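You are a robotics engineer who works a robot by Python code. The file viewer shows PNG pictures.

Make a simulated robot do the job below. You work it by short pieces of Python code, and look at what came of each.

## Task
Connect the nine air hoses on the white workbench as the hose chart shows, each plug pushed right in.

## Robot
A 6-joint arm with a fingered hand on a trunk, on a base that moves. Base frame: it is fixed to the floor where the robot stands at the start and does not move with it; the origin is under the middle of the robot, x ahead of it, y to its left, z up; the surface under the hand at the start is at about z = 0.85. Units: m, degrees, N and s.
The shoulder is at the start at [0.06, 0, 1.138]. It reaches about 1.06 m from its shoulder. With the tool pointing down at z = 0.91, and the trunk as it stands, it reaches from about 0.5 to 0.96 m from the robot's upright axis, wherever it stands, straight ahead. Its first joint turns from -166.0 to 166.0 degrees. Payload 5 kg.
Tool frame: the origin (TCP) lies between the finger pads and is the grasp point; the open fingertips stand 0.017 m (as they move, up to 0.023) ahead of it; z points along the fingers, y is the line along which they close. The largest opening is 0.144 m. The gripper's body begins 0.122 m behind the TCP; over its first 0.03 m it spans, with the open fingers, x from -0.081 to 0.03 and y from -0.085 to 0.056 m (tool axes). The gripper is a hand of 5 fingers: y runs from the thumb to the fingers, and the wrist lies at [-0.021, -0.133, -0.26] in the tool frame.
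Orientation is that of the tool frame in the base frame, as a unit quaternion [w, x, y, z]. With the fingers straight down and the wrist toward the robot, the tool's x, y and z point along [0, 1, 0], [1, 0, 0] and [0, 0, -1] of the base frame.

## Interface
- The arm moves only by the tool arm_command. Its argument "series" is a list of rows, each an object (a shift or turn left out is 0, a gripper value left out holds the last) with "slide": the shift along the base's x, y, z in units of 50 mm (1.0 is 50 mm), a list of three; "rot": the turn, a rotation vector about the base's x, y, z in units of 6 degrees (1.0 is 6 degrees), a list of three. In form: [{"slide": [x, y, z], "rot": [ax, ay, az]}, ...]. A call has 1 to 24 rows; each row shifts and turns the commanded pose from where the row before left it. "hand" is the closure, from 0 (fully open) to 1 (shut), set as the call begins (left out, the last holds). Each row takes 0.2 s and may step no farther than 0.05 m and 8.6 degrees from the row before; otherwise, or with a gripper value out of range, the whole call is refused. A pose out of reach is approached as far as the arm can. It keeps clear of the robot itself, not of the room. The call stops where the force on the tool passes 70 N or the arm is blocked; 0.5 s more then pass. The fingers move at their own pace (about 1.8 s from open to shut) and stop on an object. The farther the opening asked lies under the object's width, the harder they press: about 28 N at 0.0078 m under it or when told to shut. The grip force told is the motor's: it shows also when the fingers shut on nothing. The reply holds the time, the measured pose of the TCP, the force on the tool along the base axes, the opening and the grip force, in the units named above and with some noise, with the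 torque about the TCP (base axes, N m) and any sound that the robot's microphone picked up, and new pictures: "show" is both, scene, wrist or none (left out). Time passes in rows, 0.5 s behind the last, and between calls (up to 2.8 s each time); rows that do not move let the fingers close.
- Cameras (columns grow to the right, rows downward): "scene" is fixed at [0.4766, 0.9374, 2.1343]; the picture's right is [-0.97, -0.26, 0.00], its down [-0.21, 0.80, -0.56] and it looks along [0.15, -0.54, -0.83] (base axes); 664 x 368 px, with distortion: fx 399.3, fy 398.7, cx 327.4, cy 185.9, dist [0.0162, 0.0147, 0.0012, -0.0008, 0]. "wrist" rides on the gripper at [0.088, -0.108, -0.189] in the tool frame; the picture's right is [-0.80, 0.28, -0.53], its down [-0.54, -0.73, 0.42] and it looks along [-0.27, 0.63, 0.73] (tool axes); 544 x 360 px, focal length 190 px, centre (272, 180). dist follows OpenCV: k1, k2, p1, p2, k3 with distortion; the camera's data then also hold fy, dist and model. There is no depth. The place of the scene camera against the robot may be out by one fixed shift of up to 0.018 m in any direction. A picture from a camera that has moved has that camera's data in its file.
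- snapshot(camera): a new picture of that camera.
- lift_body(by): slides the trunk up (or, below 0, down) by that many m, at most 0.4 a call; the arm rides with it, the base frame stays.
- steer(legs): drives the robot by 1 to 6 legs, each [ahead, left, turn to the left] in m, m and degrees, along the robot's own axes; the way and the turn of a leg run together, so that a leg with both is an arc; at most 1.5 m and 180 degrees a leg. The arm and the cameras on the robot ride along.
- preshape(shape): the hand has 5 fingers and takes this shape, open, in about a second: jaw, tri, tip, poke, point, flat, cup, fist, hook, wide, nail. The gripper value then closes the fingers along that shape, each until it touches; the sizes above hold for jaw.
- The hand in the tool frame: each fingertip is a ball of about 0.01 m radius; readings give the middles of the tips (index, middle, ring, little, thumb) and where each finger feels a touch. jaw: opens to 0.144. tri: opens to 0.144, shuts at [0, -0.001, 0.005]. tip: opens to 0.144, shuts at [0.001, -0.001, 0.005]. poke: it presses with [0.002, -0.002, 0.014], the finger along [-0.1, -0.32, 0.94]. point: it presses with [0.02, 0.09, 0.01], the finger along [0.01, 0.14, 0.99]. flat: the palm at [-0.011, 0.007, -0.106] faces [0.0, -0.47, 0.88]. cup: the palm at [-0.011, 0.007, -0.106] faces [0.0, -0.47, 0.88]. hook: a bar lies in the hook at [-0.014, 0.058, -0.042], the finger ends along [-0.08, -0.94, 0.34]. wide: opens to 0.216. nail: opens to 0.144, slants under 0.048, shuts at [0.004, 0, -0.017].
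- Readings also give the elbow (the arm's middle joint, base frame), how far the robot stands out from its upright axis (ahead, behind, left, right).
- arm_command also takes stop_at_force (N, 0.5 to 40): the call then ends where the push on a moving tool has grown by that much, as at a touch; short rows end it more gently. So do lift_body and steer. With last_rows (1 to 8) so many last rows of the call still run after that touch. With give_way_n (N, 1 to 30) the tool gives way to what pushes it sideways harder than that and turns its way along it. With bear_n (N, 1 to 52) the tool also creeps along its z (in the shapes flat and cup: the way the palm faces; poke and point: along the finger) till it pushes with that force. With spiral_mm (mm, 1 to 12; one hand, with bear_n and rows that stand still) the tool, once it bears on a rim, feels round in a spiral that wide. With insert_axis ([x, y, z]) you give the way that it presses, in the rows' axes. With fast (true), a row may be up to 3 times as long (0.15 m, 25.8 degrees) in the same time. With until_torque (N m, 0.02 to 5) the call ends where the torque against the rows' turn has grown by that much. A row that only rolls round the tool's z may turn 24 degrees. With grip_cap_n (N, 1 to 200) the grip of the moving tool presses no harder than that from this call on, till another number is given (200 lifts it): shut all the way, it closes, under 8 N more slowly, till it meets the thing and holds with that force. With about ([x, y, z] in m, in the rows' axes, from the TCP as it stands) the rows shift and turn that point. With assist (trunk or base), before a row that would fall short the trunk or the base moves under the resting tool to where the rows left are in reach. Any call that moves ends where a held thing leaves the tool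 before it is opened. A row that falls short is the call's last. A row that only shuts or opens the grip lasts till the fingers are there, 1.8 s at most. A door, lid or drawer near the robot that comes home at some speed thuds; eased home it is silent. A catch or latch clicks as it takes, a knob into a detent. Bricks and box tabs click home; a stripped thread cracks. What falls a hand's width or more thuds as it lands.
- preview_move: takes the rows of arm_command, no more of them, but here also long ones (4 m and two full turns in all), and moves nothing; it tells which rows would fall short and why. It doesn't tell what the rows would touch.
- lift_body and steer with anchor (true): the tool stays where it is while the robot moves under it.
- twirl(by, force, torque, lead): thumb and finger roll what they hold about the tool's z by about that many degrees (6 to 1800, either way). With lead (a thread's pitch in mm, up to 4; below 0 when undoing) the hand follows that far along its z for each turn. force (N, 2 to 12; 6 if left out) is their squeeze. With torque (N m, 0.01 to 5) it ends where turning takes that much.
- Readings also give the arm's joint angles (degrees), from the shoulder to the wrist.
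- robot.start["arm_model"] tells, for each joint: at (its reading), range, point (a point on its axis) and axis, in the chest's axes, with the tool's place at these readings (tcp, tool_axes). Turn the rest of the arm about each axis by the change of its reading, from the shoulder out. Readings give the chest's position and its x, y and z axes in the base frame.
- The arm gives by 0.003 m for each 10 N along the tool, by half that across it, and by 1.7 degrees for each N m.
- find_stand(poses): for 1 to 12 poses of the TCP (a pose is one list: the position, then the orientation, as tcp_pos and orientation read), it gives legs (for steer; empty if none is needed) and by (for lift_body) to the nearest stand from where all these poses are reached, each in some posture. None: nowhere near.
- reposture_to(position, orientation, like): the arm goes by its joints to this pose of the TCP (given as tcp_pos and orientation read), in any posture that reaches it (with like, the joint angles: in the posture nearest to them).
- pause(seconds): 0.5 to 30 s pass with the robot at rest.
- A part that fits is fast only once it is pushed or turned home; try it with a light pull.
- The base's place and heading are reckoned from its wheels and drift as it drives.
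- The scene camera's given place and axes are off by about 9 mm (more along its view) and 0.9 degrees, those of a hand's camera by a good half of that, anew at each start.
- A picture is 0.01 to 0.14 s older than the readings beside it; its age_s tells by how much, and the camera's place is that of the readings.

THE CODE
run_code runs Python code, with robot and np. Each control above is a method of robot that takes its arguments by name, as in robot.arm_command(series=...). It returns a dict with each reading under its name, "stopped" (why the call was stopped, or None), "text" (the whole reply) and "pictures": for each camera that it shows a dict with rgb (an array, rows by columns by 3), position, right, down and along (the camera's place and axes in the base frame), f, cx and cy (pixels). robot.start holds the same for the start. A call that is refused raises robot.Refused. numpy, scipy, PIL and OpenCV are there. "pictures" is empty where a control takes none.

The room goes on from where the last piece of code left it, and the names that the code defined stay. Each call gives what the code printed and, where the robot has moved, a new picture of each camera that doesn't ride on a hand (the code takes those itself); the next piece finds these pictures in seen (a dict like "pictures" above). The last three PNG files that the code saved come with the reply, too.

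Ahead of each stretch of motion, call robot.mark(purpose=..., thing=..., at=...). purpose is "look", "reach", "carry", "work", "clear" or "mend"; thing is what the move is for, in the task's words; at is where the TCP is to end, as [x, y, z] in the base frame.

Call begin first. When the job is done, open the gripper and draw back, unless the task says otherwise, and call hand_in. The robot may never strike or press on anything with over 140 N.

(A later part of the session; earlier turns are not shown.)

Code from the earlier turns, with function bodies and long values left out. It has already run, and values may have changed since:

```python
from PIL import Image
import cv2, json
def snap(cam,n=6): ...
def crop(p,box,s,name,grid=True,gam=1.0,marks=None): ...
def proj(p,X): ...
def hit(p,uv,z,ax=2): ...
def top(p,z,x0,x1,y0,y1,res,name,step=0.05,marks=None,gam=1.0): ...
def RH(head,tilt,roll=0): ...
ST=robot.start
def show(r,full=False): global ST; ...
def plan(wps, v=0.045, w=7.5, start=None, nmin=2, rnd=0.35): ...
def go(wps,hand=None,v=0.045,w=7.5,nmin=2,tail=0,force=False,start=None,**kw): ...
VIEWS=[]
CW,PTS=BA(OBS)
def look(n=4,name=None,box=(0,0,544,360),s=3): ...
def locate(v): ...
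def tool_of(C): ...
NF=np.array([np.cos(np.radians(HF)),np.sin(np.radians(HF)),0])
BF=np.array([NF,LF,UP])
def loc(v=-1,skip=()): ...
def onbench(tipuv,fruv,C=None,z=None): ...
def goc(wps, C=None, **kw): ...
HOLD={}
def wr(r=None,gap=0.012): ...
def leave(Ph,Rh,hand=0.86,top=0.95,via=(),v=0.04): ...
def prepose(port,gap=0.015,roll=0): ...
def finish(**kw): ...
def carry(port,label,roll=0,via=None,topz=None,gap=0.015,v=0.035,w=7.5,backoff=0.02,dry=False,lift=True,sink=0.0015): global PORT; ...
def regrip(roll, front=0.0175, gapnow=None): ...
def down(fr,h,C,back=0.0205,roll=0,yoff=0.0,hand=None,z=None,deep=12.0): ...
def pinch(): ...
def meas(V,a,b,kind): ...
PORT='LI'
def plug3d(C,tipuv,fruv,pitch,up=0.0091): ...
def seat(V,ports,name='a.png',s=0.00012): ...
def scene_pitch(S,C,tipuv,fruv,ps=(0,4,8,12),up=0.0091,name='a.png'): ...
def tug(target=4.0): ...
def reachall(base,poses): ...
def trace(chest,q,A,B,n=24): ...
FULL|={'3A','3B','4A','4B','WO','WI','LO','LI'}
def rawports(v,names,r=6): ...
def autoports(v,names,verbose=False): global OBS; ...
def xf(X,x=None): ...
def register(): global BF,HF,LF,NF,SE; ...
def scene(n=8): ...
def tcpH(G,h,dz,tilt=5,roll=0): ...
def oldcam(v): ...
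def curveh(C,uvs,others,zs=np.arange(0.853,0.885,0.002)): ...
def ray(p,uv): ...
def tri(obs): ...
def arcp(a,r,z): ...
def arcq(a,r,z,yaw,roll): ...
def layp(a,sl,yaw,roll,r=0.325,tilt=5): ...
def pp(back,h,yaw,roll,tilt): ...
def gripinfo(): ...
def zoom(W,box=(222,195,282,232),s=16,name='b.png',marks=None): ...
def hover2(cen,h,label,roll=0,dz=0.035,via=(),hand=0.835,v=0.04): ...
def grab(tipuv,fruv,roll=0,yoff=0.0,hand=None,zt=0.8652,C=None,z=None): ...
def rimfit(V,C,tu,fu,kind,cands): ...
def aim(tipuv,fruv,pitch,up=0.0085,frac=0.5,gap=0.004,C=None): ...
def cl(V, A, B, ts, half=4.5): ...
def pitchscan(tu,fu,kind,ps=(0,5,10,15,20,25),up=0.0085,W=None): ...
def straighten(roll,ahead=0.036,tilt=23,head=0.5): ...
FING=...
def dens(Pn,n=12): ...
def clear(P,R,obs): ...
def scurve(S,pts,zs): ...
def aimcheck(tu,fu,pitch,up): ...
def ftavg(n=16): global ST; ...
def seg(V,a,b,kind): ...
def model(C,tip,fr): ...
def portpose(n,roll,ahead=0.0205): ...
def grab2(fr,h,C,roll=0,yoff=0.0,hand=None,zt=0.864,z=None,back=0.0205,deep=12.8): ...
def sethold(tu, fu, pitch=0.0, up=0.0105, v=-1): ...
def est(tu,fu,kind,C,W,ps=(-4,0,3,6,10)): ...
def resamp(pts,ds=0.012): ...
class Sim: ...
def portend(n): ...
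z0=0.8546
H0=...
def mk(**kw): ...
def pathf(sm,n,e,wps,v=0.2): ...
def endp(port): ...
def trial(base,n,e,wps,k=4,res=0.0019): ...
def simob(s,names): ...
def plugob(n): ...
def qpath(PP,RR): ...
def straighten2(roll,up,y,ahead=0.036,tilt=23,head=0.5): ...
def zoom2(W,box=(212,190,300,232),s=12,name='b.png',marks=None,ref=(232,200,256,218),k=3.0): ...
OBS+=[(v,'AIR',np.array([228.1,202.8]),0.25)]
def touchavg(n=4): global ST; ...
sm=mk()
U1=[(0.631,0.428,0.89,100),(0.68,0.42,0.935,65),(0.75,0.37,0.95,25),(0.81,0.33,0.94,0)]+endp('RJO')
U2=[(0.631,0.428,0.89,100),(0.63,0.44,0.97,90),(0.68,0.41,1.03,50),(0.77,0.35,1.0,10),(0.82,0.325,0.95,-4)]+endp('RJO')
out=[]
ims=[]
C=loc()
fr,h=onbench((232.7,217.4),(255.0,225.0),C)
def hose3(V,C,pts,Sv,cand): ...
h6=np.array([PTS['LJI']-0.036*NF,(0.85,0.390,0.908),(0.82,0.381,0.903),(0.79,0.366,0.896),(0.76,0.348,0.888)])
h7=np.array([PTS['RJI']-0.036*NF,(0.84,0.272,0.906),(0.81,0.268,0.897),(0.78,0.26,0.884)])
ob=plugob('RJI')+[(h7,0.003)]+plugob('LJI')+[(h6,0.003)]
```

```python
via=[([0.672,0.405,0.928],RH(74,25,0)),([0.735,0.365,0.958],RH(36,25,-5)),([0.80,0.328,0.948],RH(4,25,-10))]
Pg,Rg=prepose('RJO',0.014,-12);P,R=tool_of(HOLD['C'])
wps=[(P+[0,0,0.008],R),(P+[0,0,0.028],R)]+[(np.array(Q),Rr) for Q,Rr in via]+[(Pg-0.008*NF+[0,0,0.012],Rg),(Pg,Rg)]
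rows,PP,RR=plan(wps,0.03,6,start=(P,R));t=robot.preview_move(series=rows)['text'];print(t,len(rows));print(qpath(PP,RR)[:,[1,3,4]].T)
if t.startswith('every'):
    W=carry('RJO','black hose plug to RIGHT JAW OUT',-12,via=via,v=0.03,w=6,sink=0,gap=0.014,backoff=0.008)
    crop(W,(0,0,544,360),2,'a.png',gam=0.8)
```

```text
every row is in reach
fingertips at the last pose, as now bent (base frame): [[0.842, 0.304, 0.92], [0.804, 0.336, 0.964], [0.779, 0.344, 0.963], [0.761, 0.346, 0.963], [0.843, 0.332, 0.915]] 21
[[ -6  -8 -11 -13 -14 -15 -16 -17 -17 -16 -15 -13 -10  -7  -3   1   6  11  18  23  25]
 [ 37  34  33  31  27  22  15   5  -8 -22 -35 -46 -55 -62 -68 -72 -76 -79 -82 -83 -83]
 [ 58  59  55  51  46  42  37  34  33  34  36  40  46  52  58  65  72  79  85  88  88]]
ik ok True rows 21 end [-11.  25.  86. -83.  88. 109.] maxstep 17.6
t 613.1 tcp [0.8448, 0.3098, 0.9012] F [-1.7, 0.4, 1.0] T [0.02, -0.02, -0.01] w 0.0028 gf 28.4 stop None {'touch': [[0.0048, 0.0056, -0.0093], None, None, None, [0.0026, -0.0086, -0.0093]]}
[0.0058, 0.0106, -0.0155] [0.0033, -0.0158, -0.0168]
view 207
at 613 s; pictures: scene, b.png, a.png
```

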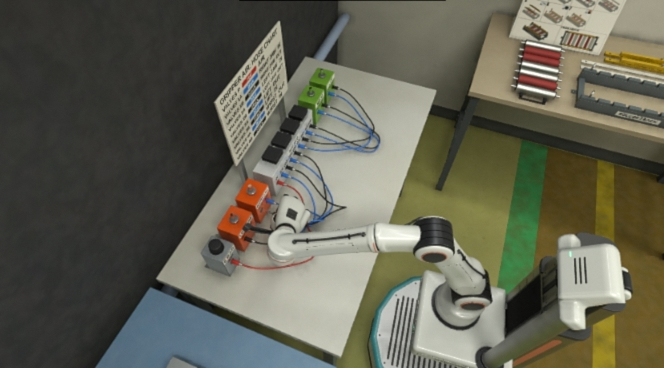

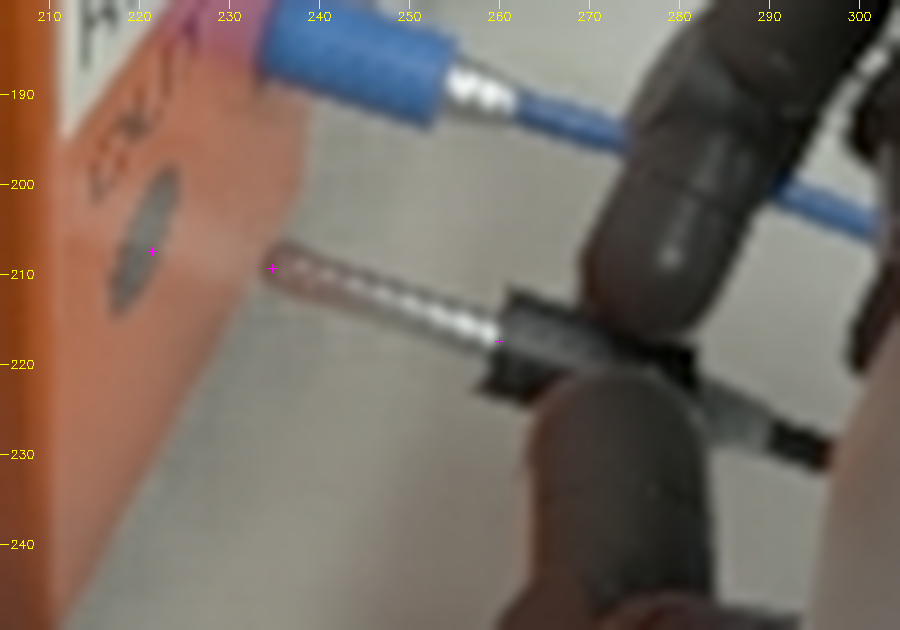

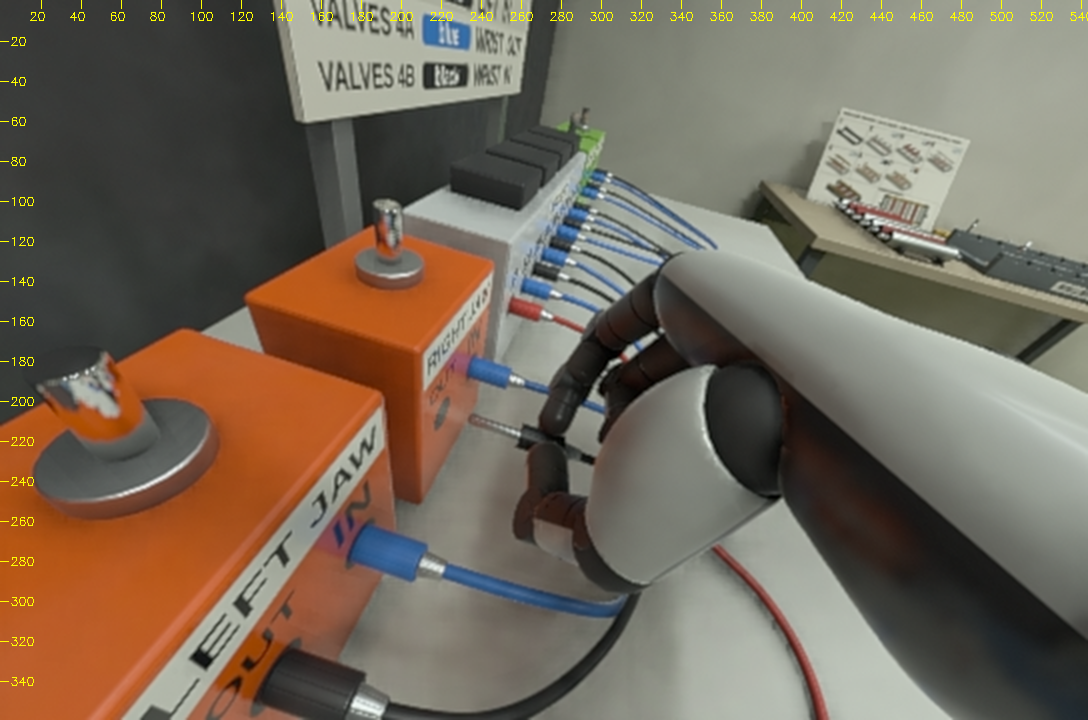

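```python
W=look(6);C=loc()
tu,fu=(234.0,208.6),(259.6,217.3)
up=est(tu,fu,'black',C,W,ps=(-2,0,2,4,6))
zoom2(W,box=(210,190,298,236),marks=np.r_[proj(C,PTS[PORT]),[tu,fu]],k=2.0)
up=touchavg(2)
```

```text
view 208
loc [ 0.66  0.77  0.07  0.05 -0.05  0.02] n 1 rms 0.73
up 0.0100 seg [27.3 32.3] [-0.4 26.9 59.2 29. ]
-2 ratio [1.047 1.001] yaw 0.3 tip-port [-15.1  -4.9  -2.3] dir [ 0.999 -0.042 -0.027] grip y -0.0029
0 ratio [1.035 1.001] yaw -0.8 tip-port [-15.1  -3.7  -0.9] dir [ 1.    -0.017  0.004] grip y -0.0028
2 ratio [1.025 1.003] yaw -1.8 tip-port [-15.2  -2.6   0.6] dir [0.999 0.008 0.034] grip y -0.0028
4 ratio [1.016 1.007] yaw -2.8 tip-port [-15.3  -1.4   2. ] dir [0.997 0.033 0.064] grip y -0.0027
6 ratio [1.009 1.012] yaw -3.8 tip-port [-15.4  -0.3   3.4] dir [0.994 0.058 0.094] grip y -0.0026
[[2.2, 14.2, 0.0], [1.1, 14.0, -1.4], [0.9, 13.7, -0.9]] mean [ 1.4  13.97 -0.77] up 0.0103 27.7 [0.0058, 0.0106, -0.0155] [0.0033, -0.0158, -0.0168]
0 yaw 2.5; 3 yaw 2.0; 6 yaw 1.7; 9 yaw 1.3;
at 614 s; pictures: scene, b.png
```

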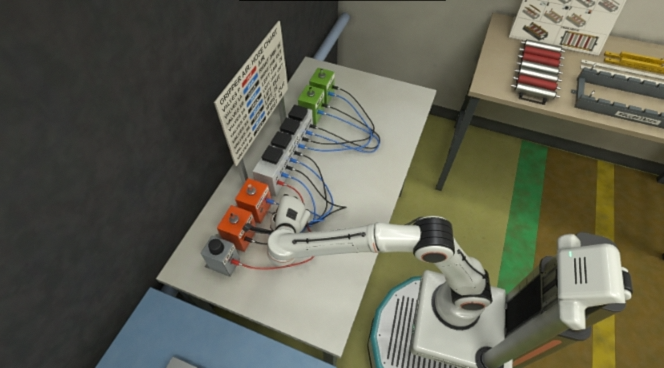

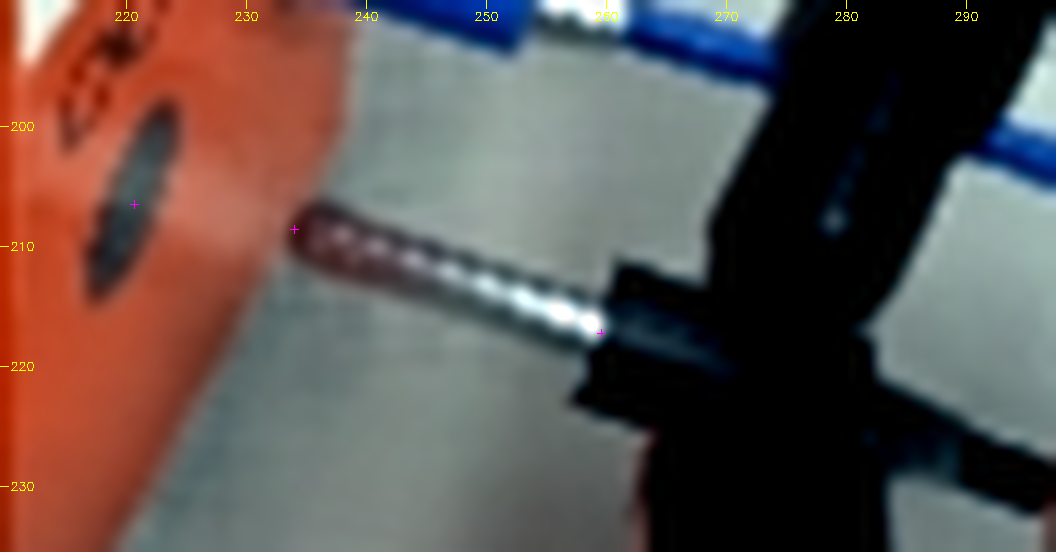

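```python
A=aim(tu,fu,2.6,0.0100,frac=0.6,gap=0.005,C=C)
robot.mark(purpose='work',thing='black hose plug into RIGHT JAW OUT',at=[float(x) for x in A[0]+0.035*NF])
goc([(A[0],A[1])],C,v=0.02,w=5);print(ST['fingertips'][0],ST['fingertips'][4])
W=look(12);C=loc()
up=est(tu,fu,'black',C,W,ps=(0,2.6,5,8))
zoom2(W,box=(215,190,298,236),marks=np.r_[proj(C,PTS[PORT]),[tu,fu]],k=1.6)
Vp=VIEWS[206];Cp=locate(206);t0_,f0_=(234.8,209.3),(260.0,217.4);tip,fr=plug3d(Cp,t0_,f0_,0,0.0102);print(np.round(meas(Vp,t0_,f0_,'black'),1),np.array(seg(Vp,t0_,f0_,'black'))/np.array(model(Cp,tip,fr)))
ims=[crop(VIEWS[k],(228,198,300,236),8,None,gam=0.6) for k in (206,-1,161,177)];Image.fromarray(np.vstack([np.hstack(ims[:2]),np.hstack(ims[2:])])).save('a.png')
```

```text
tip-port [-15.2  -2.2   1. ] dir [0.999 0.016 0.043] -> [1.    0.006 0.017]
ik ok True rows 2 end [-11.  27.  83. -83.  90. 106.] maxstep 2.2
t 614.9 tcp [0.8555, 0.3121, 0.9008] F [-1.5, 0.3, -0.3] T [-0.01, -0.01, -0.04] w 0.0028 gf 27.9 stop None {'touch': [[0.004, 0.0053, -0.0092], None, None, None, [0.0028, -0.0088, -0.0094]]}
[0.0058, 0.0106, -0.0155] [0.0033, -0.0158, -0.0168]
view 209
loc [ 1.17 -0.03  0.26 -0.   -0.08  0.01] n 1 rms 0.86
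up 0.0099 seg [25.2 33.5] [ 1.6 26.8 60.4 12.6]
0 ratio [0.958 1.041] yaw -0.8 tip-port [-5.  -1.8 -1.4] dir [ 0.999 -0.024 -0.021] grip y -0.0028
2.6 ratio [0.946 1.044] yaw -2.1 tip-port [-5.  -0.3  0.5] dir [1.    0.008 0.018] grip y -0.0027
5 ratio [0.937 1.049] yaw -3.3 tip-port [-5.1  1.1  2.2] dir [0.998 0.038 0.055] grip y -0.0026
8 ratio [0.929 1.058] yaw -4.8 tip-port [-5.3  2.8  4.3] dir [0.992 0.075 0.1  ] grip y -0.0025
loc [-0.28 -0.05  0.18  0.    0.04  0.01] n 1 rms 0.29
[-0.2 26.  58.7 52.3] [0.9922 1.0126]
at 616 s; pictures: scene, b.png, a.png
```

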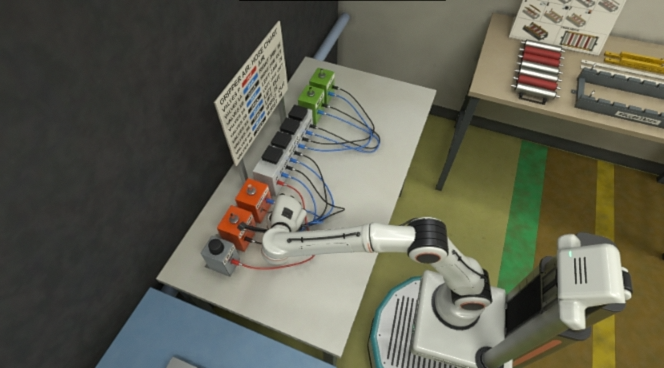

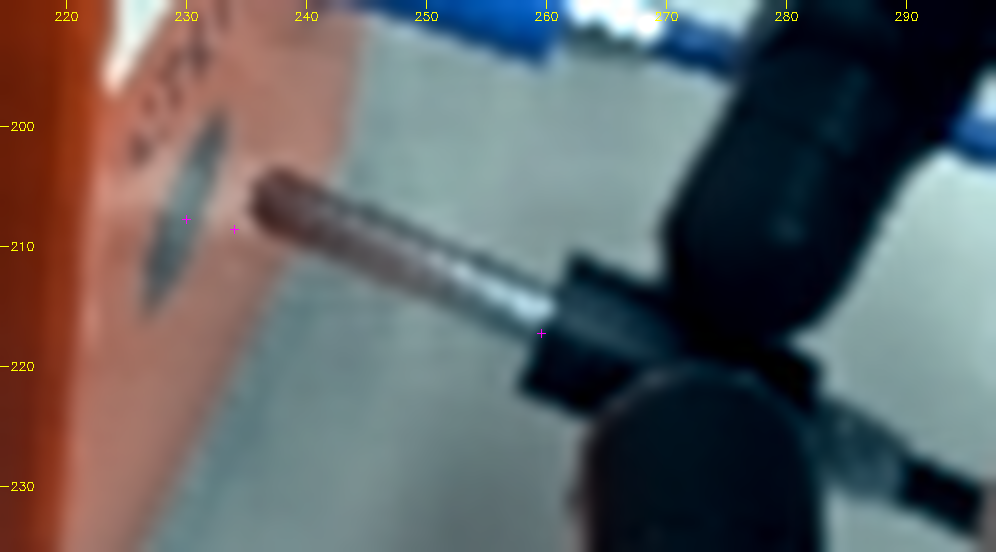

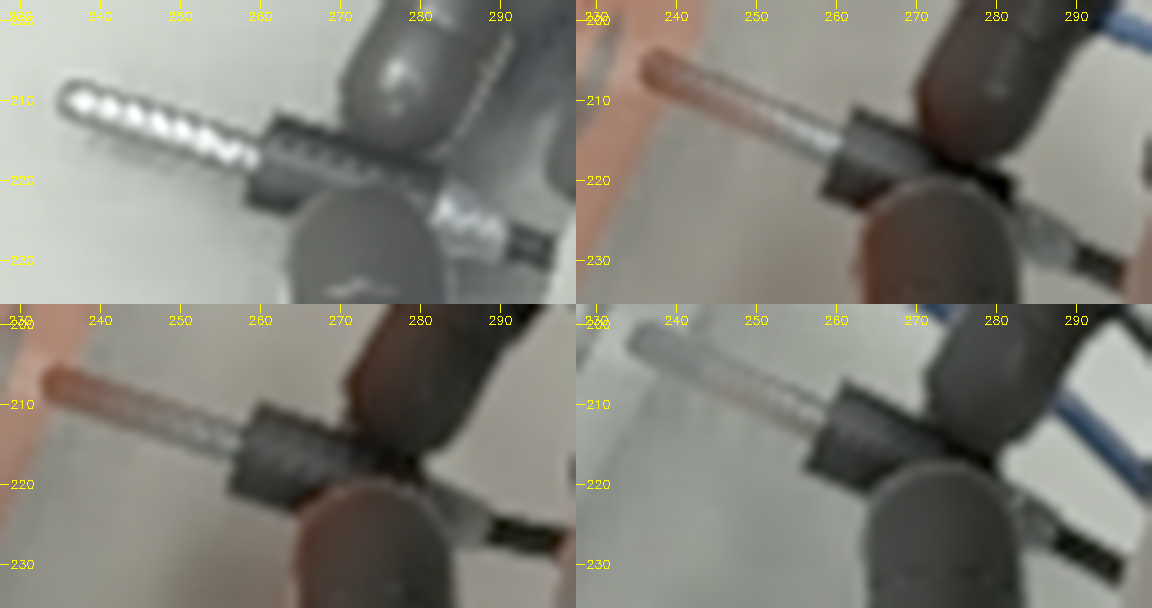

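```python
r=robot.pause(seconds=1.0);ST=r;print(r.get('mean force'),r['wrist_force'],r['touch'],r['finger_force'],r['gripper_width'])
S=scene(10);crop(S,(285,150,375,275),8,'a.png',gam=0.8)
W=look(6);C=loc();zoom2(W,box=(215,190,298,236),marks=np.r_[proj(C,PTS[PORT]),[(235.4,205.2),(260,216.2)]],k=1.6)
```

```text
[-1.13, 0.09, -0.29] [-0.3, 0.7, 0.0] [[0.0031, 0.0055, -0.011], None, None, None, [0.0028, -0.0083, -0.0093]] 28.7 0.0029
view 210
loc [ 1.09  0.06  0.23  0.   -0.08  0.01] n 1 rms 0.80
at 617 s; pictures: scene, a.png, b.png
```

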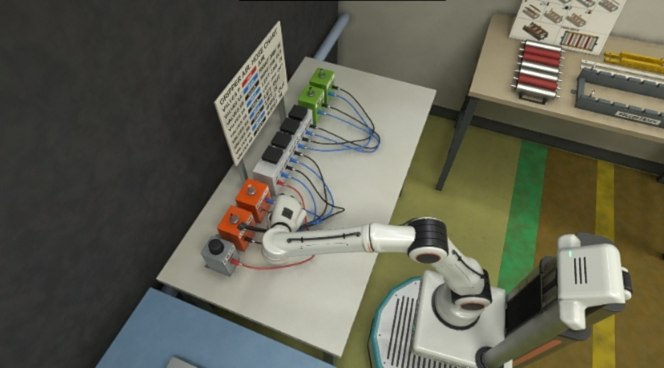

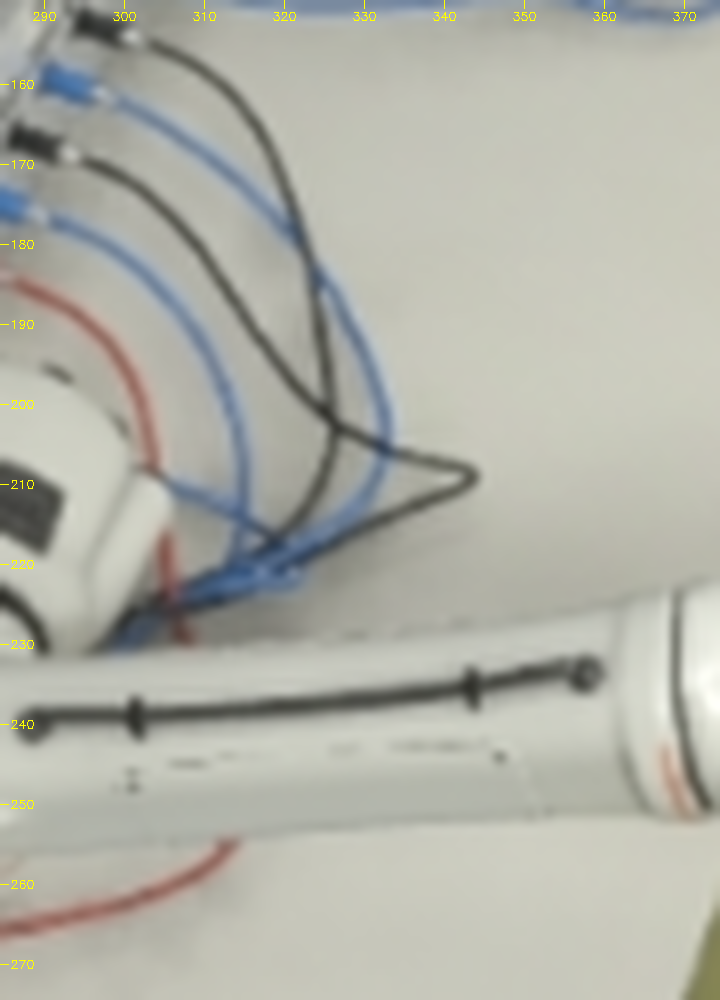

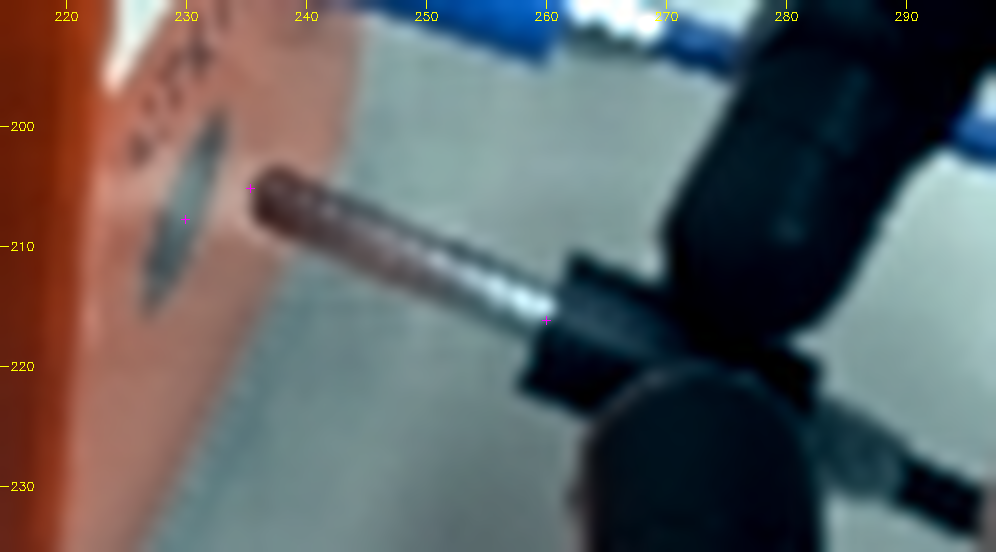

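```python
tu,fu=(235.5,205.2),(260.1,216.2)
W2=dict(W);W2['rgb']=(VIEWS[-1]['rgb']*6+VIEWS[-2]['rgb']*12)/18
up=est(tu,fu,'black',C,W2,ps=(3,6,9,12,15,18))
rimfit(W2,C,tu,fu,'black',[(p,plug3d(C,tu,fu,p,0.01)) for p in (5,10,15,20)])
rimfit(VIEWS[177],locate(177),(234.1,201.3),(258.4,212.2),'black',[(9,plug3d(locate(177),(234.1,201.3),(258.4,212.2),9,0.011))])
rimfit(VIEWS[208],locate(208),(234.0,208.6),(259.6,217.3),'black',[(p,plug3d(locate(208),(234.0,208.6),(259.6,217.3),p,0.01)) for p in (0,5)])
```

```text
up 0.0104 seg [26.7 32.6] [ 0.1 26.8 59.5 38.2]
3 ratio [1.012 1.008] yaw 3.6 tip-port [-5.3 -4.   2.5] dir [ 0.995 -0.086  0.046] grip y -0.0036
6 ratio [0.998 1.012] yaw 2.0 tip-port [-5.4 -2.3  4.6] dir [ 0.995 -0.048  0.091] grip y -0.0035
9 ratio [0.988 1.02 ] yaw 0.5 tip-port [-5.5 -0.5  6.7] dir [ 0.991 -0.011  0.136] grip y -0.0034
12 ratio [0.981 1.031] yaw -1.1 tip-port [-5.8  1.3  8.8] dir [0.983 0.027 0.181] grip y -0.0033
15 ratio [0.977 1.046] yaw -2.6 tip-port [-6.1  3.  10.9] dir [0.972 0.065 0.225] grip y -0.0032
18 ratio [0.977 1.064] yaw -4.2 tip-port [-6.6  4.8 13. ] dir [0.958 0.102 0.268] grip y -0.0031
edge [-0.26 -0.3  -0.08  0.79  0.44  0.36  0.05  0.12  0.23  0.22] fit [-0.0233  0.0404  0.3473]
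5 [ 0.0009  0.0039 -0.0668]
10 [-0.0079  0.0047  0.574 ]
15 [-0.0164  0.0055  1.2188]
20 [-0.0245  0.0063  1.8587]
loc [ 0.84  0.51  0.16  0.02 -0.04  0.02] n 3 rms 0.62
loc [ 0.84  0.51  0.16  0.02 -0.04  0.02] n 3 rms 0.62
edge [ 0.48  0.25  0.46  0.43  0.67  0.33 -0.39 -0.31 -0.06  0.23] fit [ 0.0012 -0.0668  0.1995]
9 [-0.0047  0.0011  0.3352]
loc [ 0.66  0.77  0.07  0.05 -0.05  0.02] n 1 rms 0.73
loc [ 0.66  0.77  0.07  0.05 -0.05  0.02] n 1 rms 0.73
loc [ 0.66  0.77  0.07  0.05 -0.05  0.02] n 1 rms 0.73
edge [-0.13 -0.77 -0.54 -0.47 -0.16  0.12  0.04  0.28  0.42  0.15] fit [ 0.0043  0.1019 -0.1403]
0 [ 0.0056 -0.0003 -0.3988]
5 [-0.0032  0.0006  0.2353]
at 617 s; pictures: none, as the robot has not moved
```

```python
A=aim(tu,fu,8.2,0.0098,frac=0.35,gap=0.0035,C=C)
goc([(A[0],A[1])],C,v=0.02,w=5);print(ST['fingertips'][0],ST['fingertips'][4])
W=look(10);C=loc()
up=est(tu,fu,'black',C,W,ps=(6,8.2,11))
zoom2(W,box=(215,190,298,236),marks=np.r_[proj(C,PTS[PORT]),[tu,fu]],k=1.6)
```

```text
tip-port [-5.4 -1.4  5.6] dir [ 0.992 -0.021  0.124] -> [ 0.997 -0.013  0.081]
ik ok True rows 2 end [-10.  28.  80. -82.  91. 102.] maxstep 2.1
t 617.4 tcp [0.8571, 0.3136, 0.8976] F [-1.1, 0.2, 0.4] T [-0.03, -0.02, -0.01] w 0.0029 gf 28.2 stop None {'touch': [[0.0037, 0.005, -0.011], None, None, None, [0.0029, -0.008, -0.009]]}
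[0.0048, 0.0106, -0.0152] [0.0039, -0.0163, -0.017]
view 211
up 0.0105 seg [26.5 32.6] [ 0.1 26.6 59.2 50.8]
6 ratio [0.989 1.01 ] yaw 2.0 tip-port [-1.5  0.1 -0.8] dir [ 0.998 -0.042  0.049] grip y -0.0035
8.2 ratio [0.981 1.016] yaw 0.9 tip-port [-1.6  1.4  0.7] dir [ 0.997 -0.014  0.082] grip y -0.0034
11 ratio [0.973 1.025] yaw -0.6 tip-port [-1.7  3.1  2.7] dir [0.992 0.021 0.124] grip y -0.0033
at 617 s; pictures: scene, b.png
```

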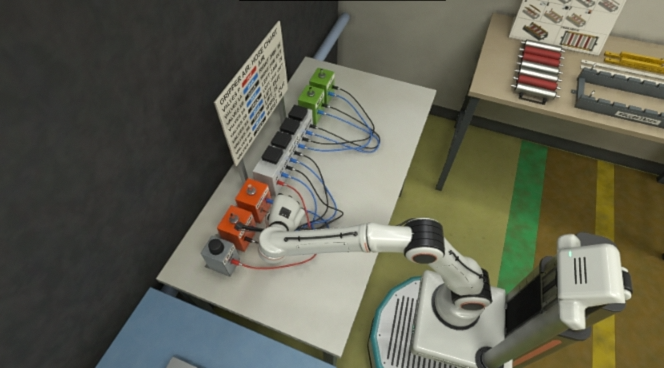

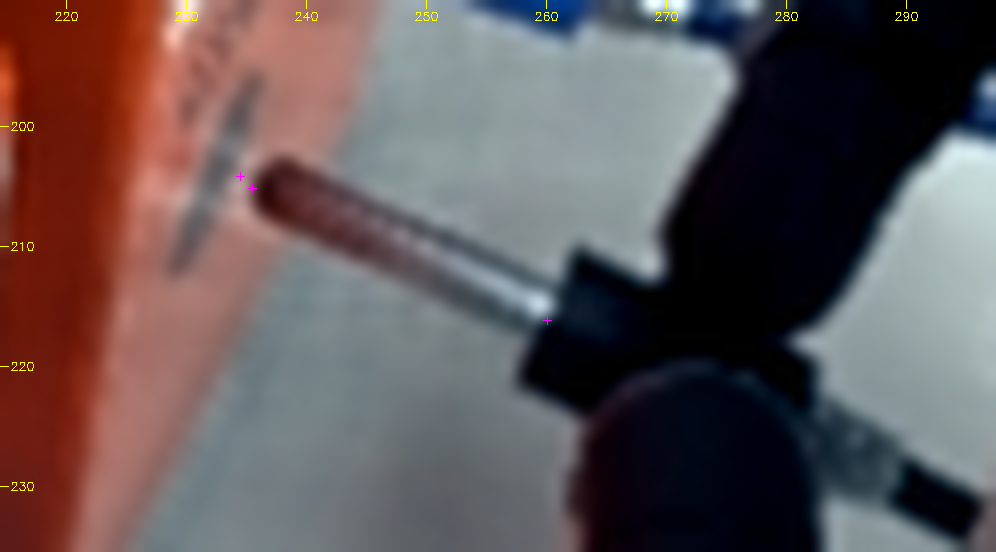

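```python
v=len(VIEWS)-1;OBS+=[(v,'RJO',np.array([232.5,204.0]),0.25)];C=locate(v)
tu,fu=(235.8,204.2),(260.1,215.7)
up=est(tu,fu,'black',C,W,ps=(6,8,10,12))
for p in (8,9.5,11):
    tip,fr=plug3d(C,tu,fu,p,0.0098);u=(tip-fr)/np.linalg.norm(tip-fr);print(p,np.round(BF@(fr+0.03*u-PTS[PORT])*1000,1),np.round(BF@u,3))
print(proj(C,PTS[PORT]))
```

```text
loc [ 1.48  0.2   0.28  0.01 -0.1   0.02] n 1 rms 1.08
up 0.0105 seg [26.6 32.7] [ 0.1 26.7 59.4 47. ]
6 ratio [0.996 1.012] yaw 3.4 tip-port [-3.2 -1.7 -0.5] dir [ 0.996 -0.066  0.053] grip y -0.0034
8 ratio [0.988 1.017] yaw 2.4 tip-port [-3.2 -0.5  1. ] dir [ 0.996 -0.041  0.083] grip y -0.0033
10 ratio [0.982 1.022] yaw 1.3 tip-port [-3.3  0.7  2.4] dir [ 0.993 -0.015  0.113] grip y -0.0033
12 ratio [0.977 1.03 ] yaw 0.3 tip-port [-3.4  1.9  3.8] dir [0.99  0.01  0.143] grip y -0.0032
8 [-3.2 -1.   0.4] [ 0.996 -0.041  0.083]
9.5 [-3.3 -0.1  1.5] [ 0.994 -0.022  0.105]
11 [-3.3  0.8  2.5] [ 0.992 -0.003  0.128]
[[232.7855 204.0407]]
at 617 s; pictures: none, as the robot has not moved
```

```python
ds=[[0.3,0.3,-1.3],[2,0,0.1],[2.5,0,0.15],[2.5,0,0.25],[2.5,0,0.25]]
r=show(robot.arm_command(series=[{'slide':[float(x) for x in BF.T@np.array(d)/50]} for d in ds],stop_at_force=3));F,M=wr()
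W=look(4);zoom2(W,box=(215,190,298,236),marks=[tu,fu],k=1.6)
```

```text
t 618.8 tcp [0.865, 0.3132, 0.8968] F [-0.6, 0.4, 0.5] T [0.02, 0.0, 0.0] w 0.0025 gf 27.7 stop None {'touch': [[0.004, 0.0045, -0.0116], None, None, None, [0.0031, -0.0081, -0.0088]]}
F [-0.6  0.3  0.5] M at hole [ 0.02  0.03 -0.02] r [47.4  3.2 13.6]
view 212
at 619 s; pictures: scene, b.png
```

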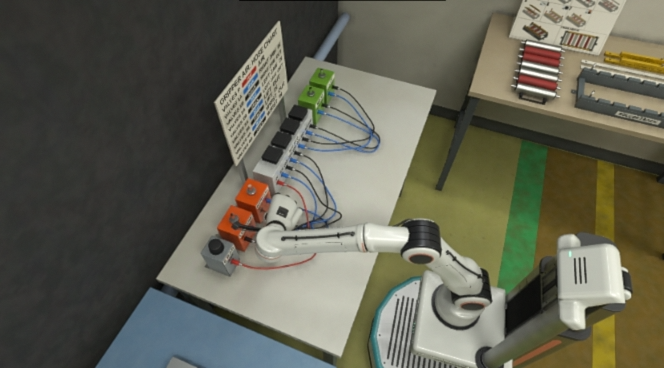

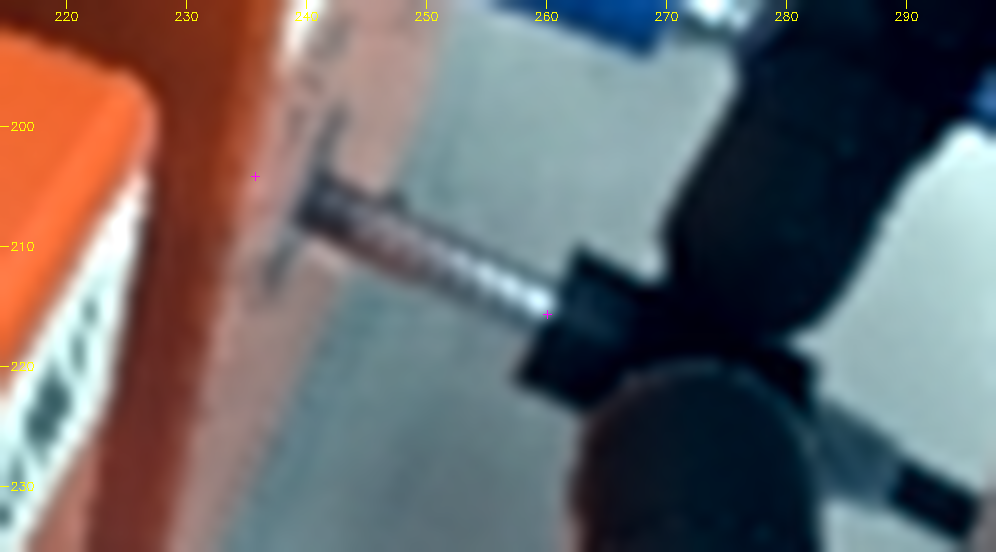

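```python
straighten2(-12,0.0100,-0.0025,ahead=0.034,tilt=22,head=0.8)
ok=finish();print(ok,PORT in FULL)
```

```text
ik ok True rows 4 end [-10.  28.  79. -82.  89. 102.] maxstep 1.1
t 620.0 tcp [0.8697, 0.3127, 0.8999] F [-4.1, -1.1, -1.1] T [0.05, -0.03, -0.01] w 0.0024 gf 28.2 stop None {'touch': [[0.0035, 0.0055, -0.0105], None, None, None, [0.0032, -0.0084, -0.008]]}
F [-4.  -1.5 -1.1] M at hole [ 0.04 -0.03  0.04] r [42.7  3.2 10.5]
F [-4.  -1.5 -1.1] M at hole [ 0.04 -0.03  0.04] r [42.7  3.2 10.5]
t 620.9 tcp [0.8785, 0.3116, 0.9016] F [-7.6, -3.7, 0.6] T [0.08, -0.13, -0.16] w 0.002 gf 27.8 stop None {'touch': [[0.007, 0.0062, -0.0084], None, None, None, [0.0023, -0.0082, -0.0069]]}
   step 9.0 0.6 -0.4 adv 8.9
F [-7.2 -4.5  0.6] M at hole [ 0.05 -0.04 -0.03] r [33.8  3.4  8.8]
t 622.0 tcp [0.8866, 0.3099, 0.9033] F [-11.1, -3.4, 3.4] T [0.02, -0.1, -0.1] w 0.0026 gf 28.3 stop None {'touch': [[0.0044, 0.0059, -0.0084], None, None, None, [-0.0017, -0.0071, -0.0083]]}
   step 8.2 0.4 -0.5 adv 8.2
F [-10.7  -4.6   3.4] M at hole [-0.02  0.07 -0.03] r [25.6  4.2  7.1]
t 623.0 tcp [0.8931, 0.3104, 0.9027] F [-11.2, -1.0, 1.4] T [0.03, -0.12, -0.04] w 0.0025 gf 27.7 stop None {'touch': [[0.0044, 0.0061, -0.0081], None, None, None, [-0.0018, -0.008, -0.0071]], 'heard': 'snap'}
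   step 6.3 0.4 0.9 adv 6.4
F [-11.   -2.2   1.4] M at hole [ 0.02 -0.   -0.03] r [19.1  3.   7.7]
t 623.8 tcp [0.8941, 0.3098, 0.9024] F [6.1, -0.6, 1.3] T [-0.03, 0.02, -0.06] w 0.0027 gf 28.4 stop None {'touch': [[0.0066, 0.006, -0.0083], None, None, None, [-0.0004, -0.0076, -0.0062]]}
pull [6.1 0.1 1.3]
view 213
True True
at 624 s; pictures: scene, b.png
```

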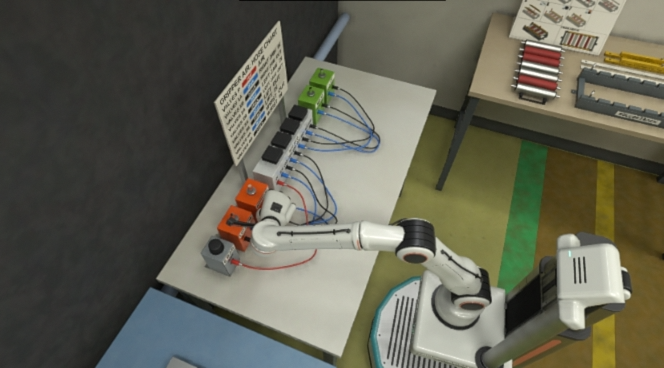

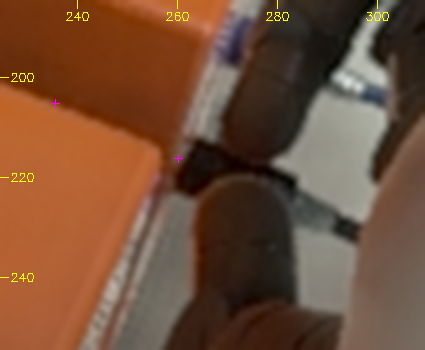

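```python
robot.mark(purpose='clear',thing='black hose plug in RIGHT JAW OUT',at=[0.68,0.5,1.04])
r=leave(np.array([0.80,0.43,0.985]),RH(2,25,-2),hand=0.865,via=[(np.array([0.86,0.335,0.96]),RH(-4,24,-10))])
W=look(16);crop(W,(0,0,544,360),2,'b.png',gam=0.8)
seat(W,['AIR','LJO','LJI','RJO','RJI','P','1A','1B','2A','2B'],'a.png')
```

```text
ik ok True rows 6 end [-19.  12.  87. -73.  90.  99.] maxstep 5.8
t 626.9 tcp [0.7928, 0.4302, 0.9828] F [0.1, -0.3, -0.3] T [-0.06, 0.04, -0.01] w 0.0197 gf 0.1 stop None {}
view 214
at 627 s; pictures: scene, b.png, a.png
```

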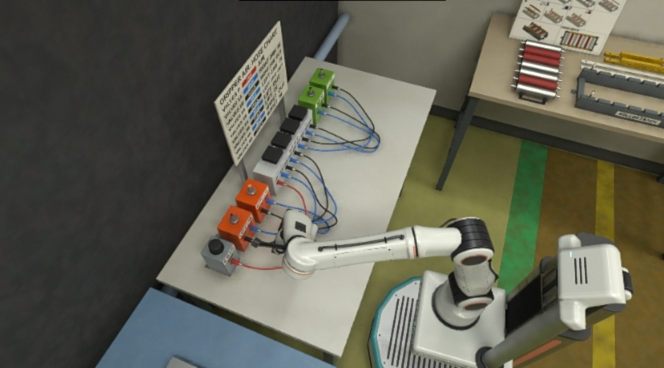

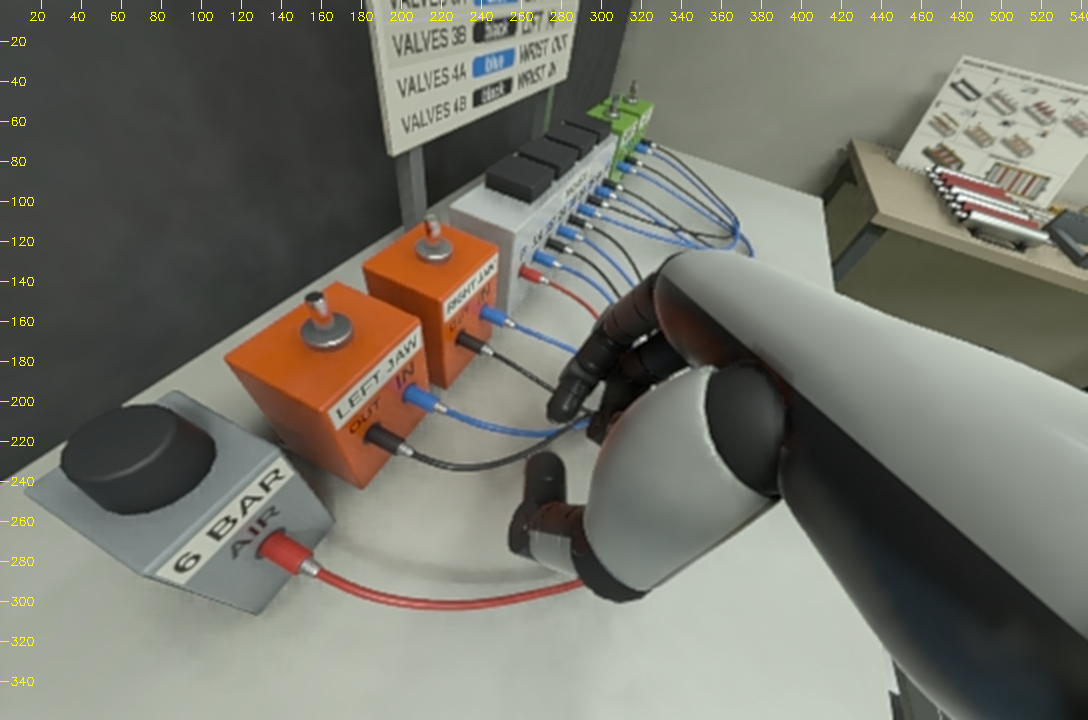

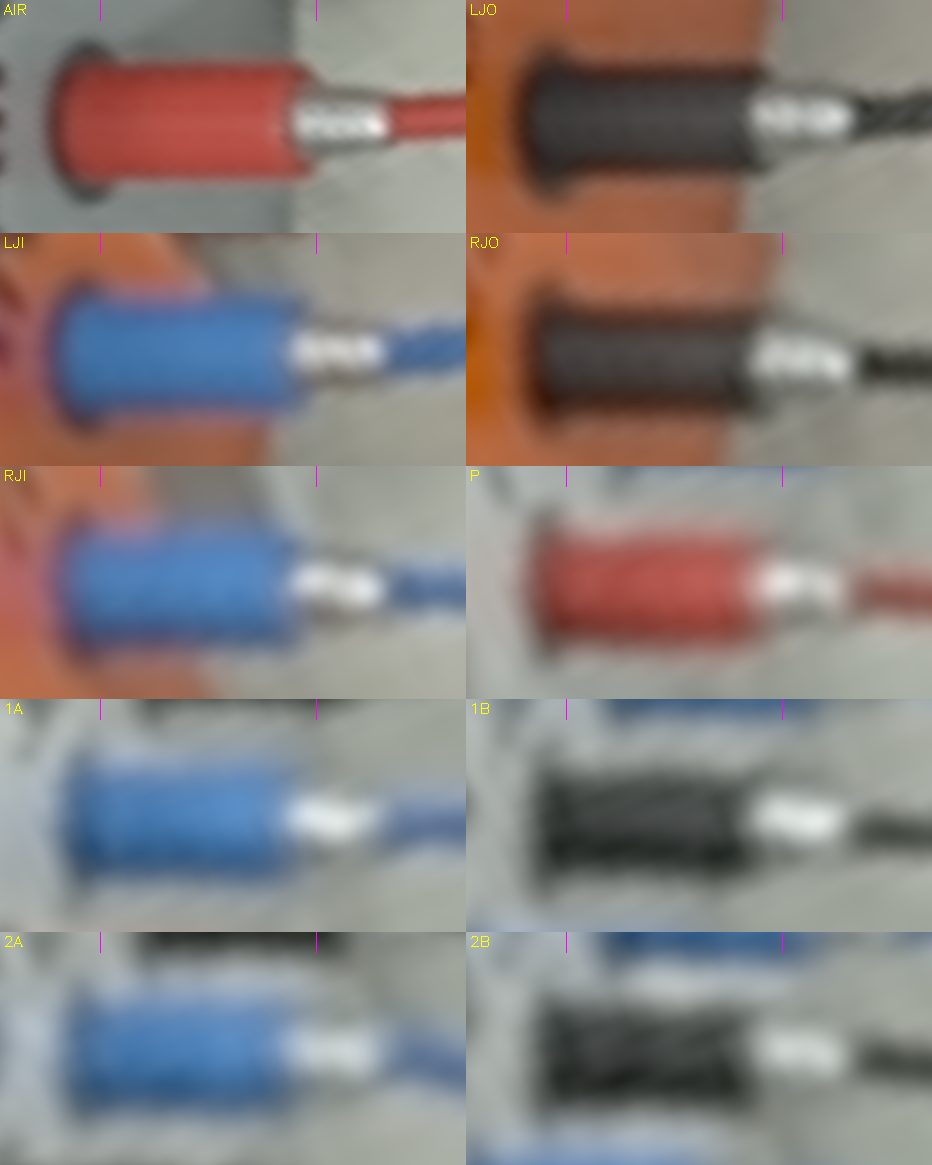

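```python
wps=[(np.array([0.74,0.52,1.02]),RH(14,25,0)),(np.array([0.70,0.60,1.03]),RH(24,25,0))]
rows,PP,RR=plan(wps,0.04);t=robot.preview_move(series=rows)['text'];print(t)
if t.startswith('every'):
    robot.mark(purpose='clear',thing='the hoses',at=[0.70,0.60,1.03])
    go(wps,hand=0.0,v=0.03,tail=2)
    W=look(16);crop(W,(0,0,544,360),2,'b.png',gam=0.8)
    S=scene(24);top(S,0.88,0.5,0.98,-0.45,0.62,0.0008,'c.png',gam=0.8)
    seat(VIEWS[164],['3A','3B','4A','4B'],'a1.png');seat(VIEWS[163],['WO','WI','LO','LI'],'a2.png')
    Image.fromarray(np.vstack([np.array(Image.open('a1.png')),np.array(Image.open('a2.png'))])).save('a.png')
    crop(W,(0,0,544,360),2,'b.png',gam=0.8);top(S,0.88,0.5,0.98,-0.45,0.62,0.0008,'c.png',gam=0.8)
```

```text
every row is in reach
fingertips at the last pose, as now bent (base frame): [[0.707, 0.581, 1.046], [0.663, 0.588, 1.086], [0.639, 0.583, 1.087], [0.62, 0.577, 1.089], [0.689, 0.617, 1.049]]
ik ok True rows 8 end [-37.  -0.  95. -70.  90.  93.] maxstep 3.3
t 629.5 tcp [0.7037, 0.5981, 1.0301] F [0.5, -0.5, -0.1] T [0.02, 0.03, 0.0] w 0.1371 gf 0.1 stop None {'mean force': [-0.03, 0.18, -0.26]}
view 215
at 656 s; pictures: scene, a.png, b.png, c.png
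```

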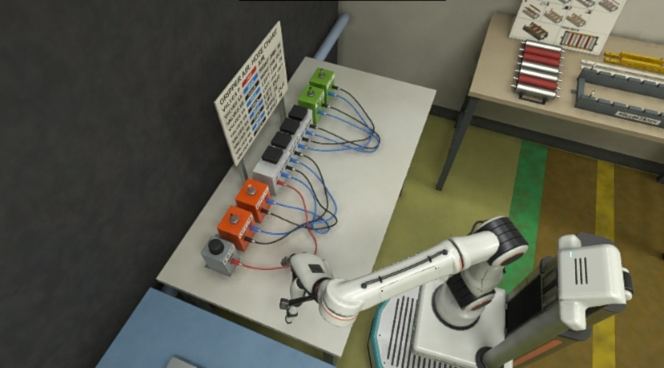

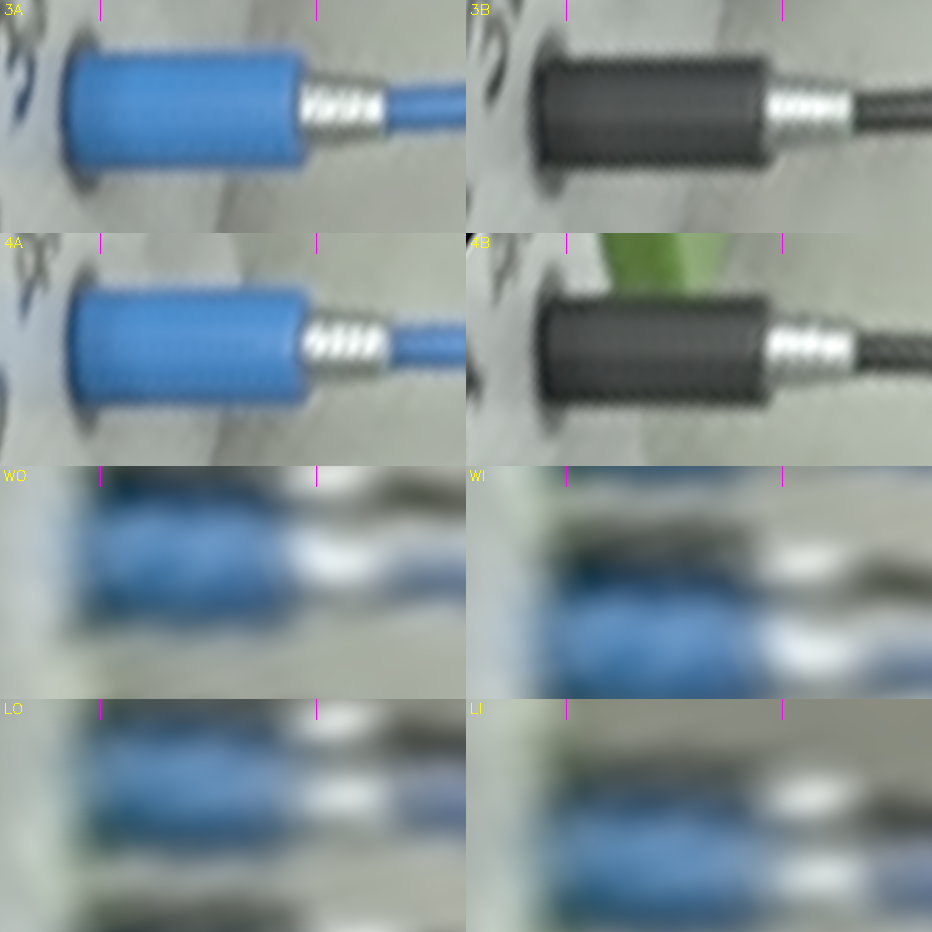

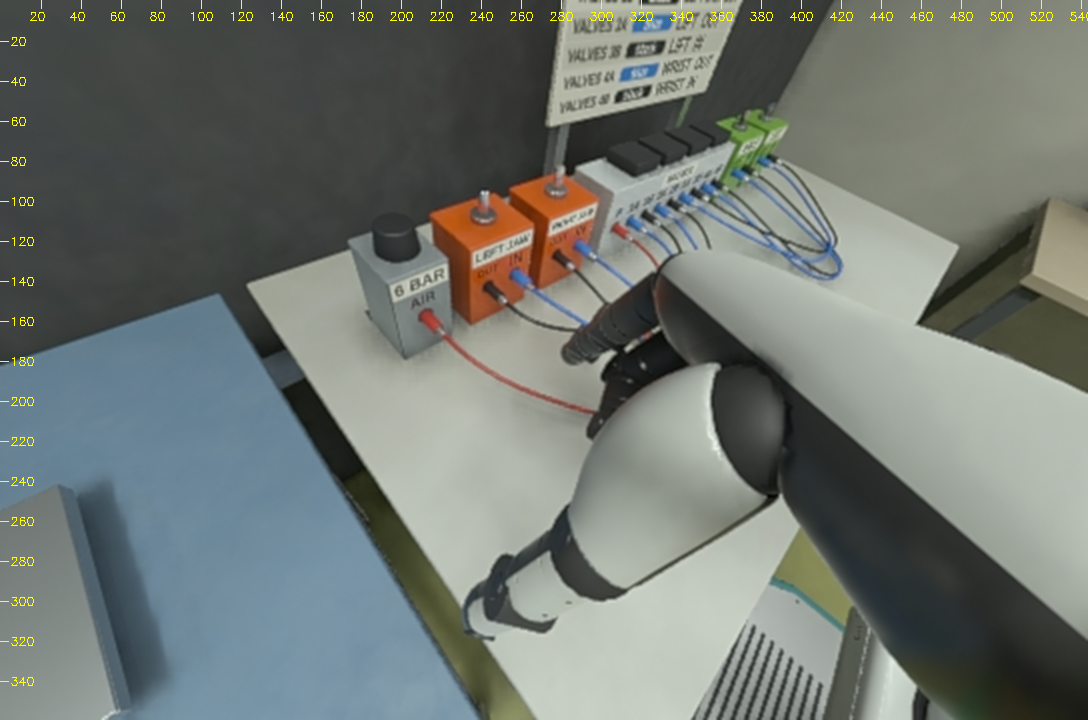

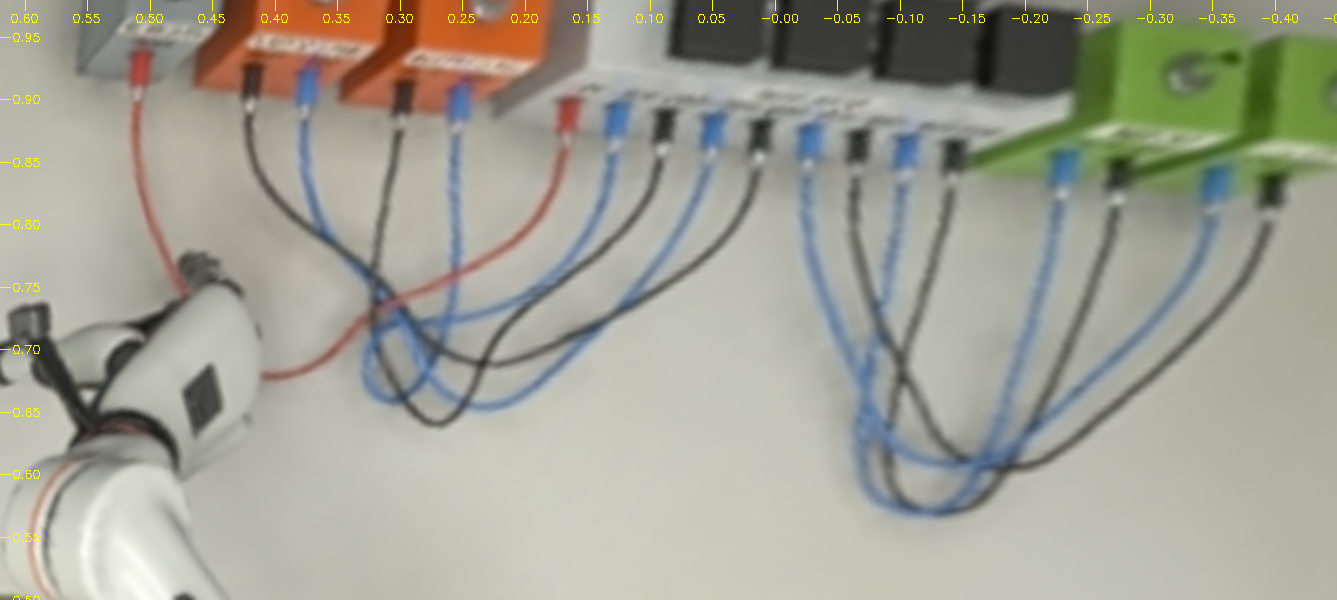

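```python
W=look(8);seat(W,['AIR','LJO','LJI','RJO','RJI','P','1A','1B','2A','2B'],'a.png')
S0=snap('scene',8);src=np.float32([[214,96],[278,20],[288,73],[236,165]]);dst=np.float32([[0,0],[800,0],[800,560],[0,560]])
Image.fromarray(cv2.warpPerspective(S0['rgb'].astype(np.uint8),cv2.getPerspectiveTransform(src,dst),(800,560),flags=cv2.INTER_LANCZOS4)).save('b.png')
best=[]
X=PTS['2B']+0.12*NF+[0,0,0.26]
for i,V in enumerate(VIEWS):
    q=proj(V,X)[0];d=X-V['position']
    if d@V['along']>0 and 60<q[0]<480 and 40<q[1]<300: best.append((np.linalg.norm(d)/max(abs(d@NF)/np.linalg.norm(d),0.05),i))
print(sorted(best)[:5])
if best: crop(VIEWS[sorted(best)[0][1]],(0,0,544,360),2,'c.png',grid=False)
```

```text
view 216
[(np.float64(0.7403494547853693), 77), (np.float64(1.1170757173939743), 78)]
at 668 s; pictures: a.png, b.png, c.png
```

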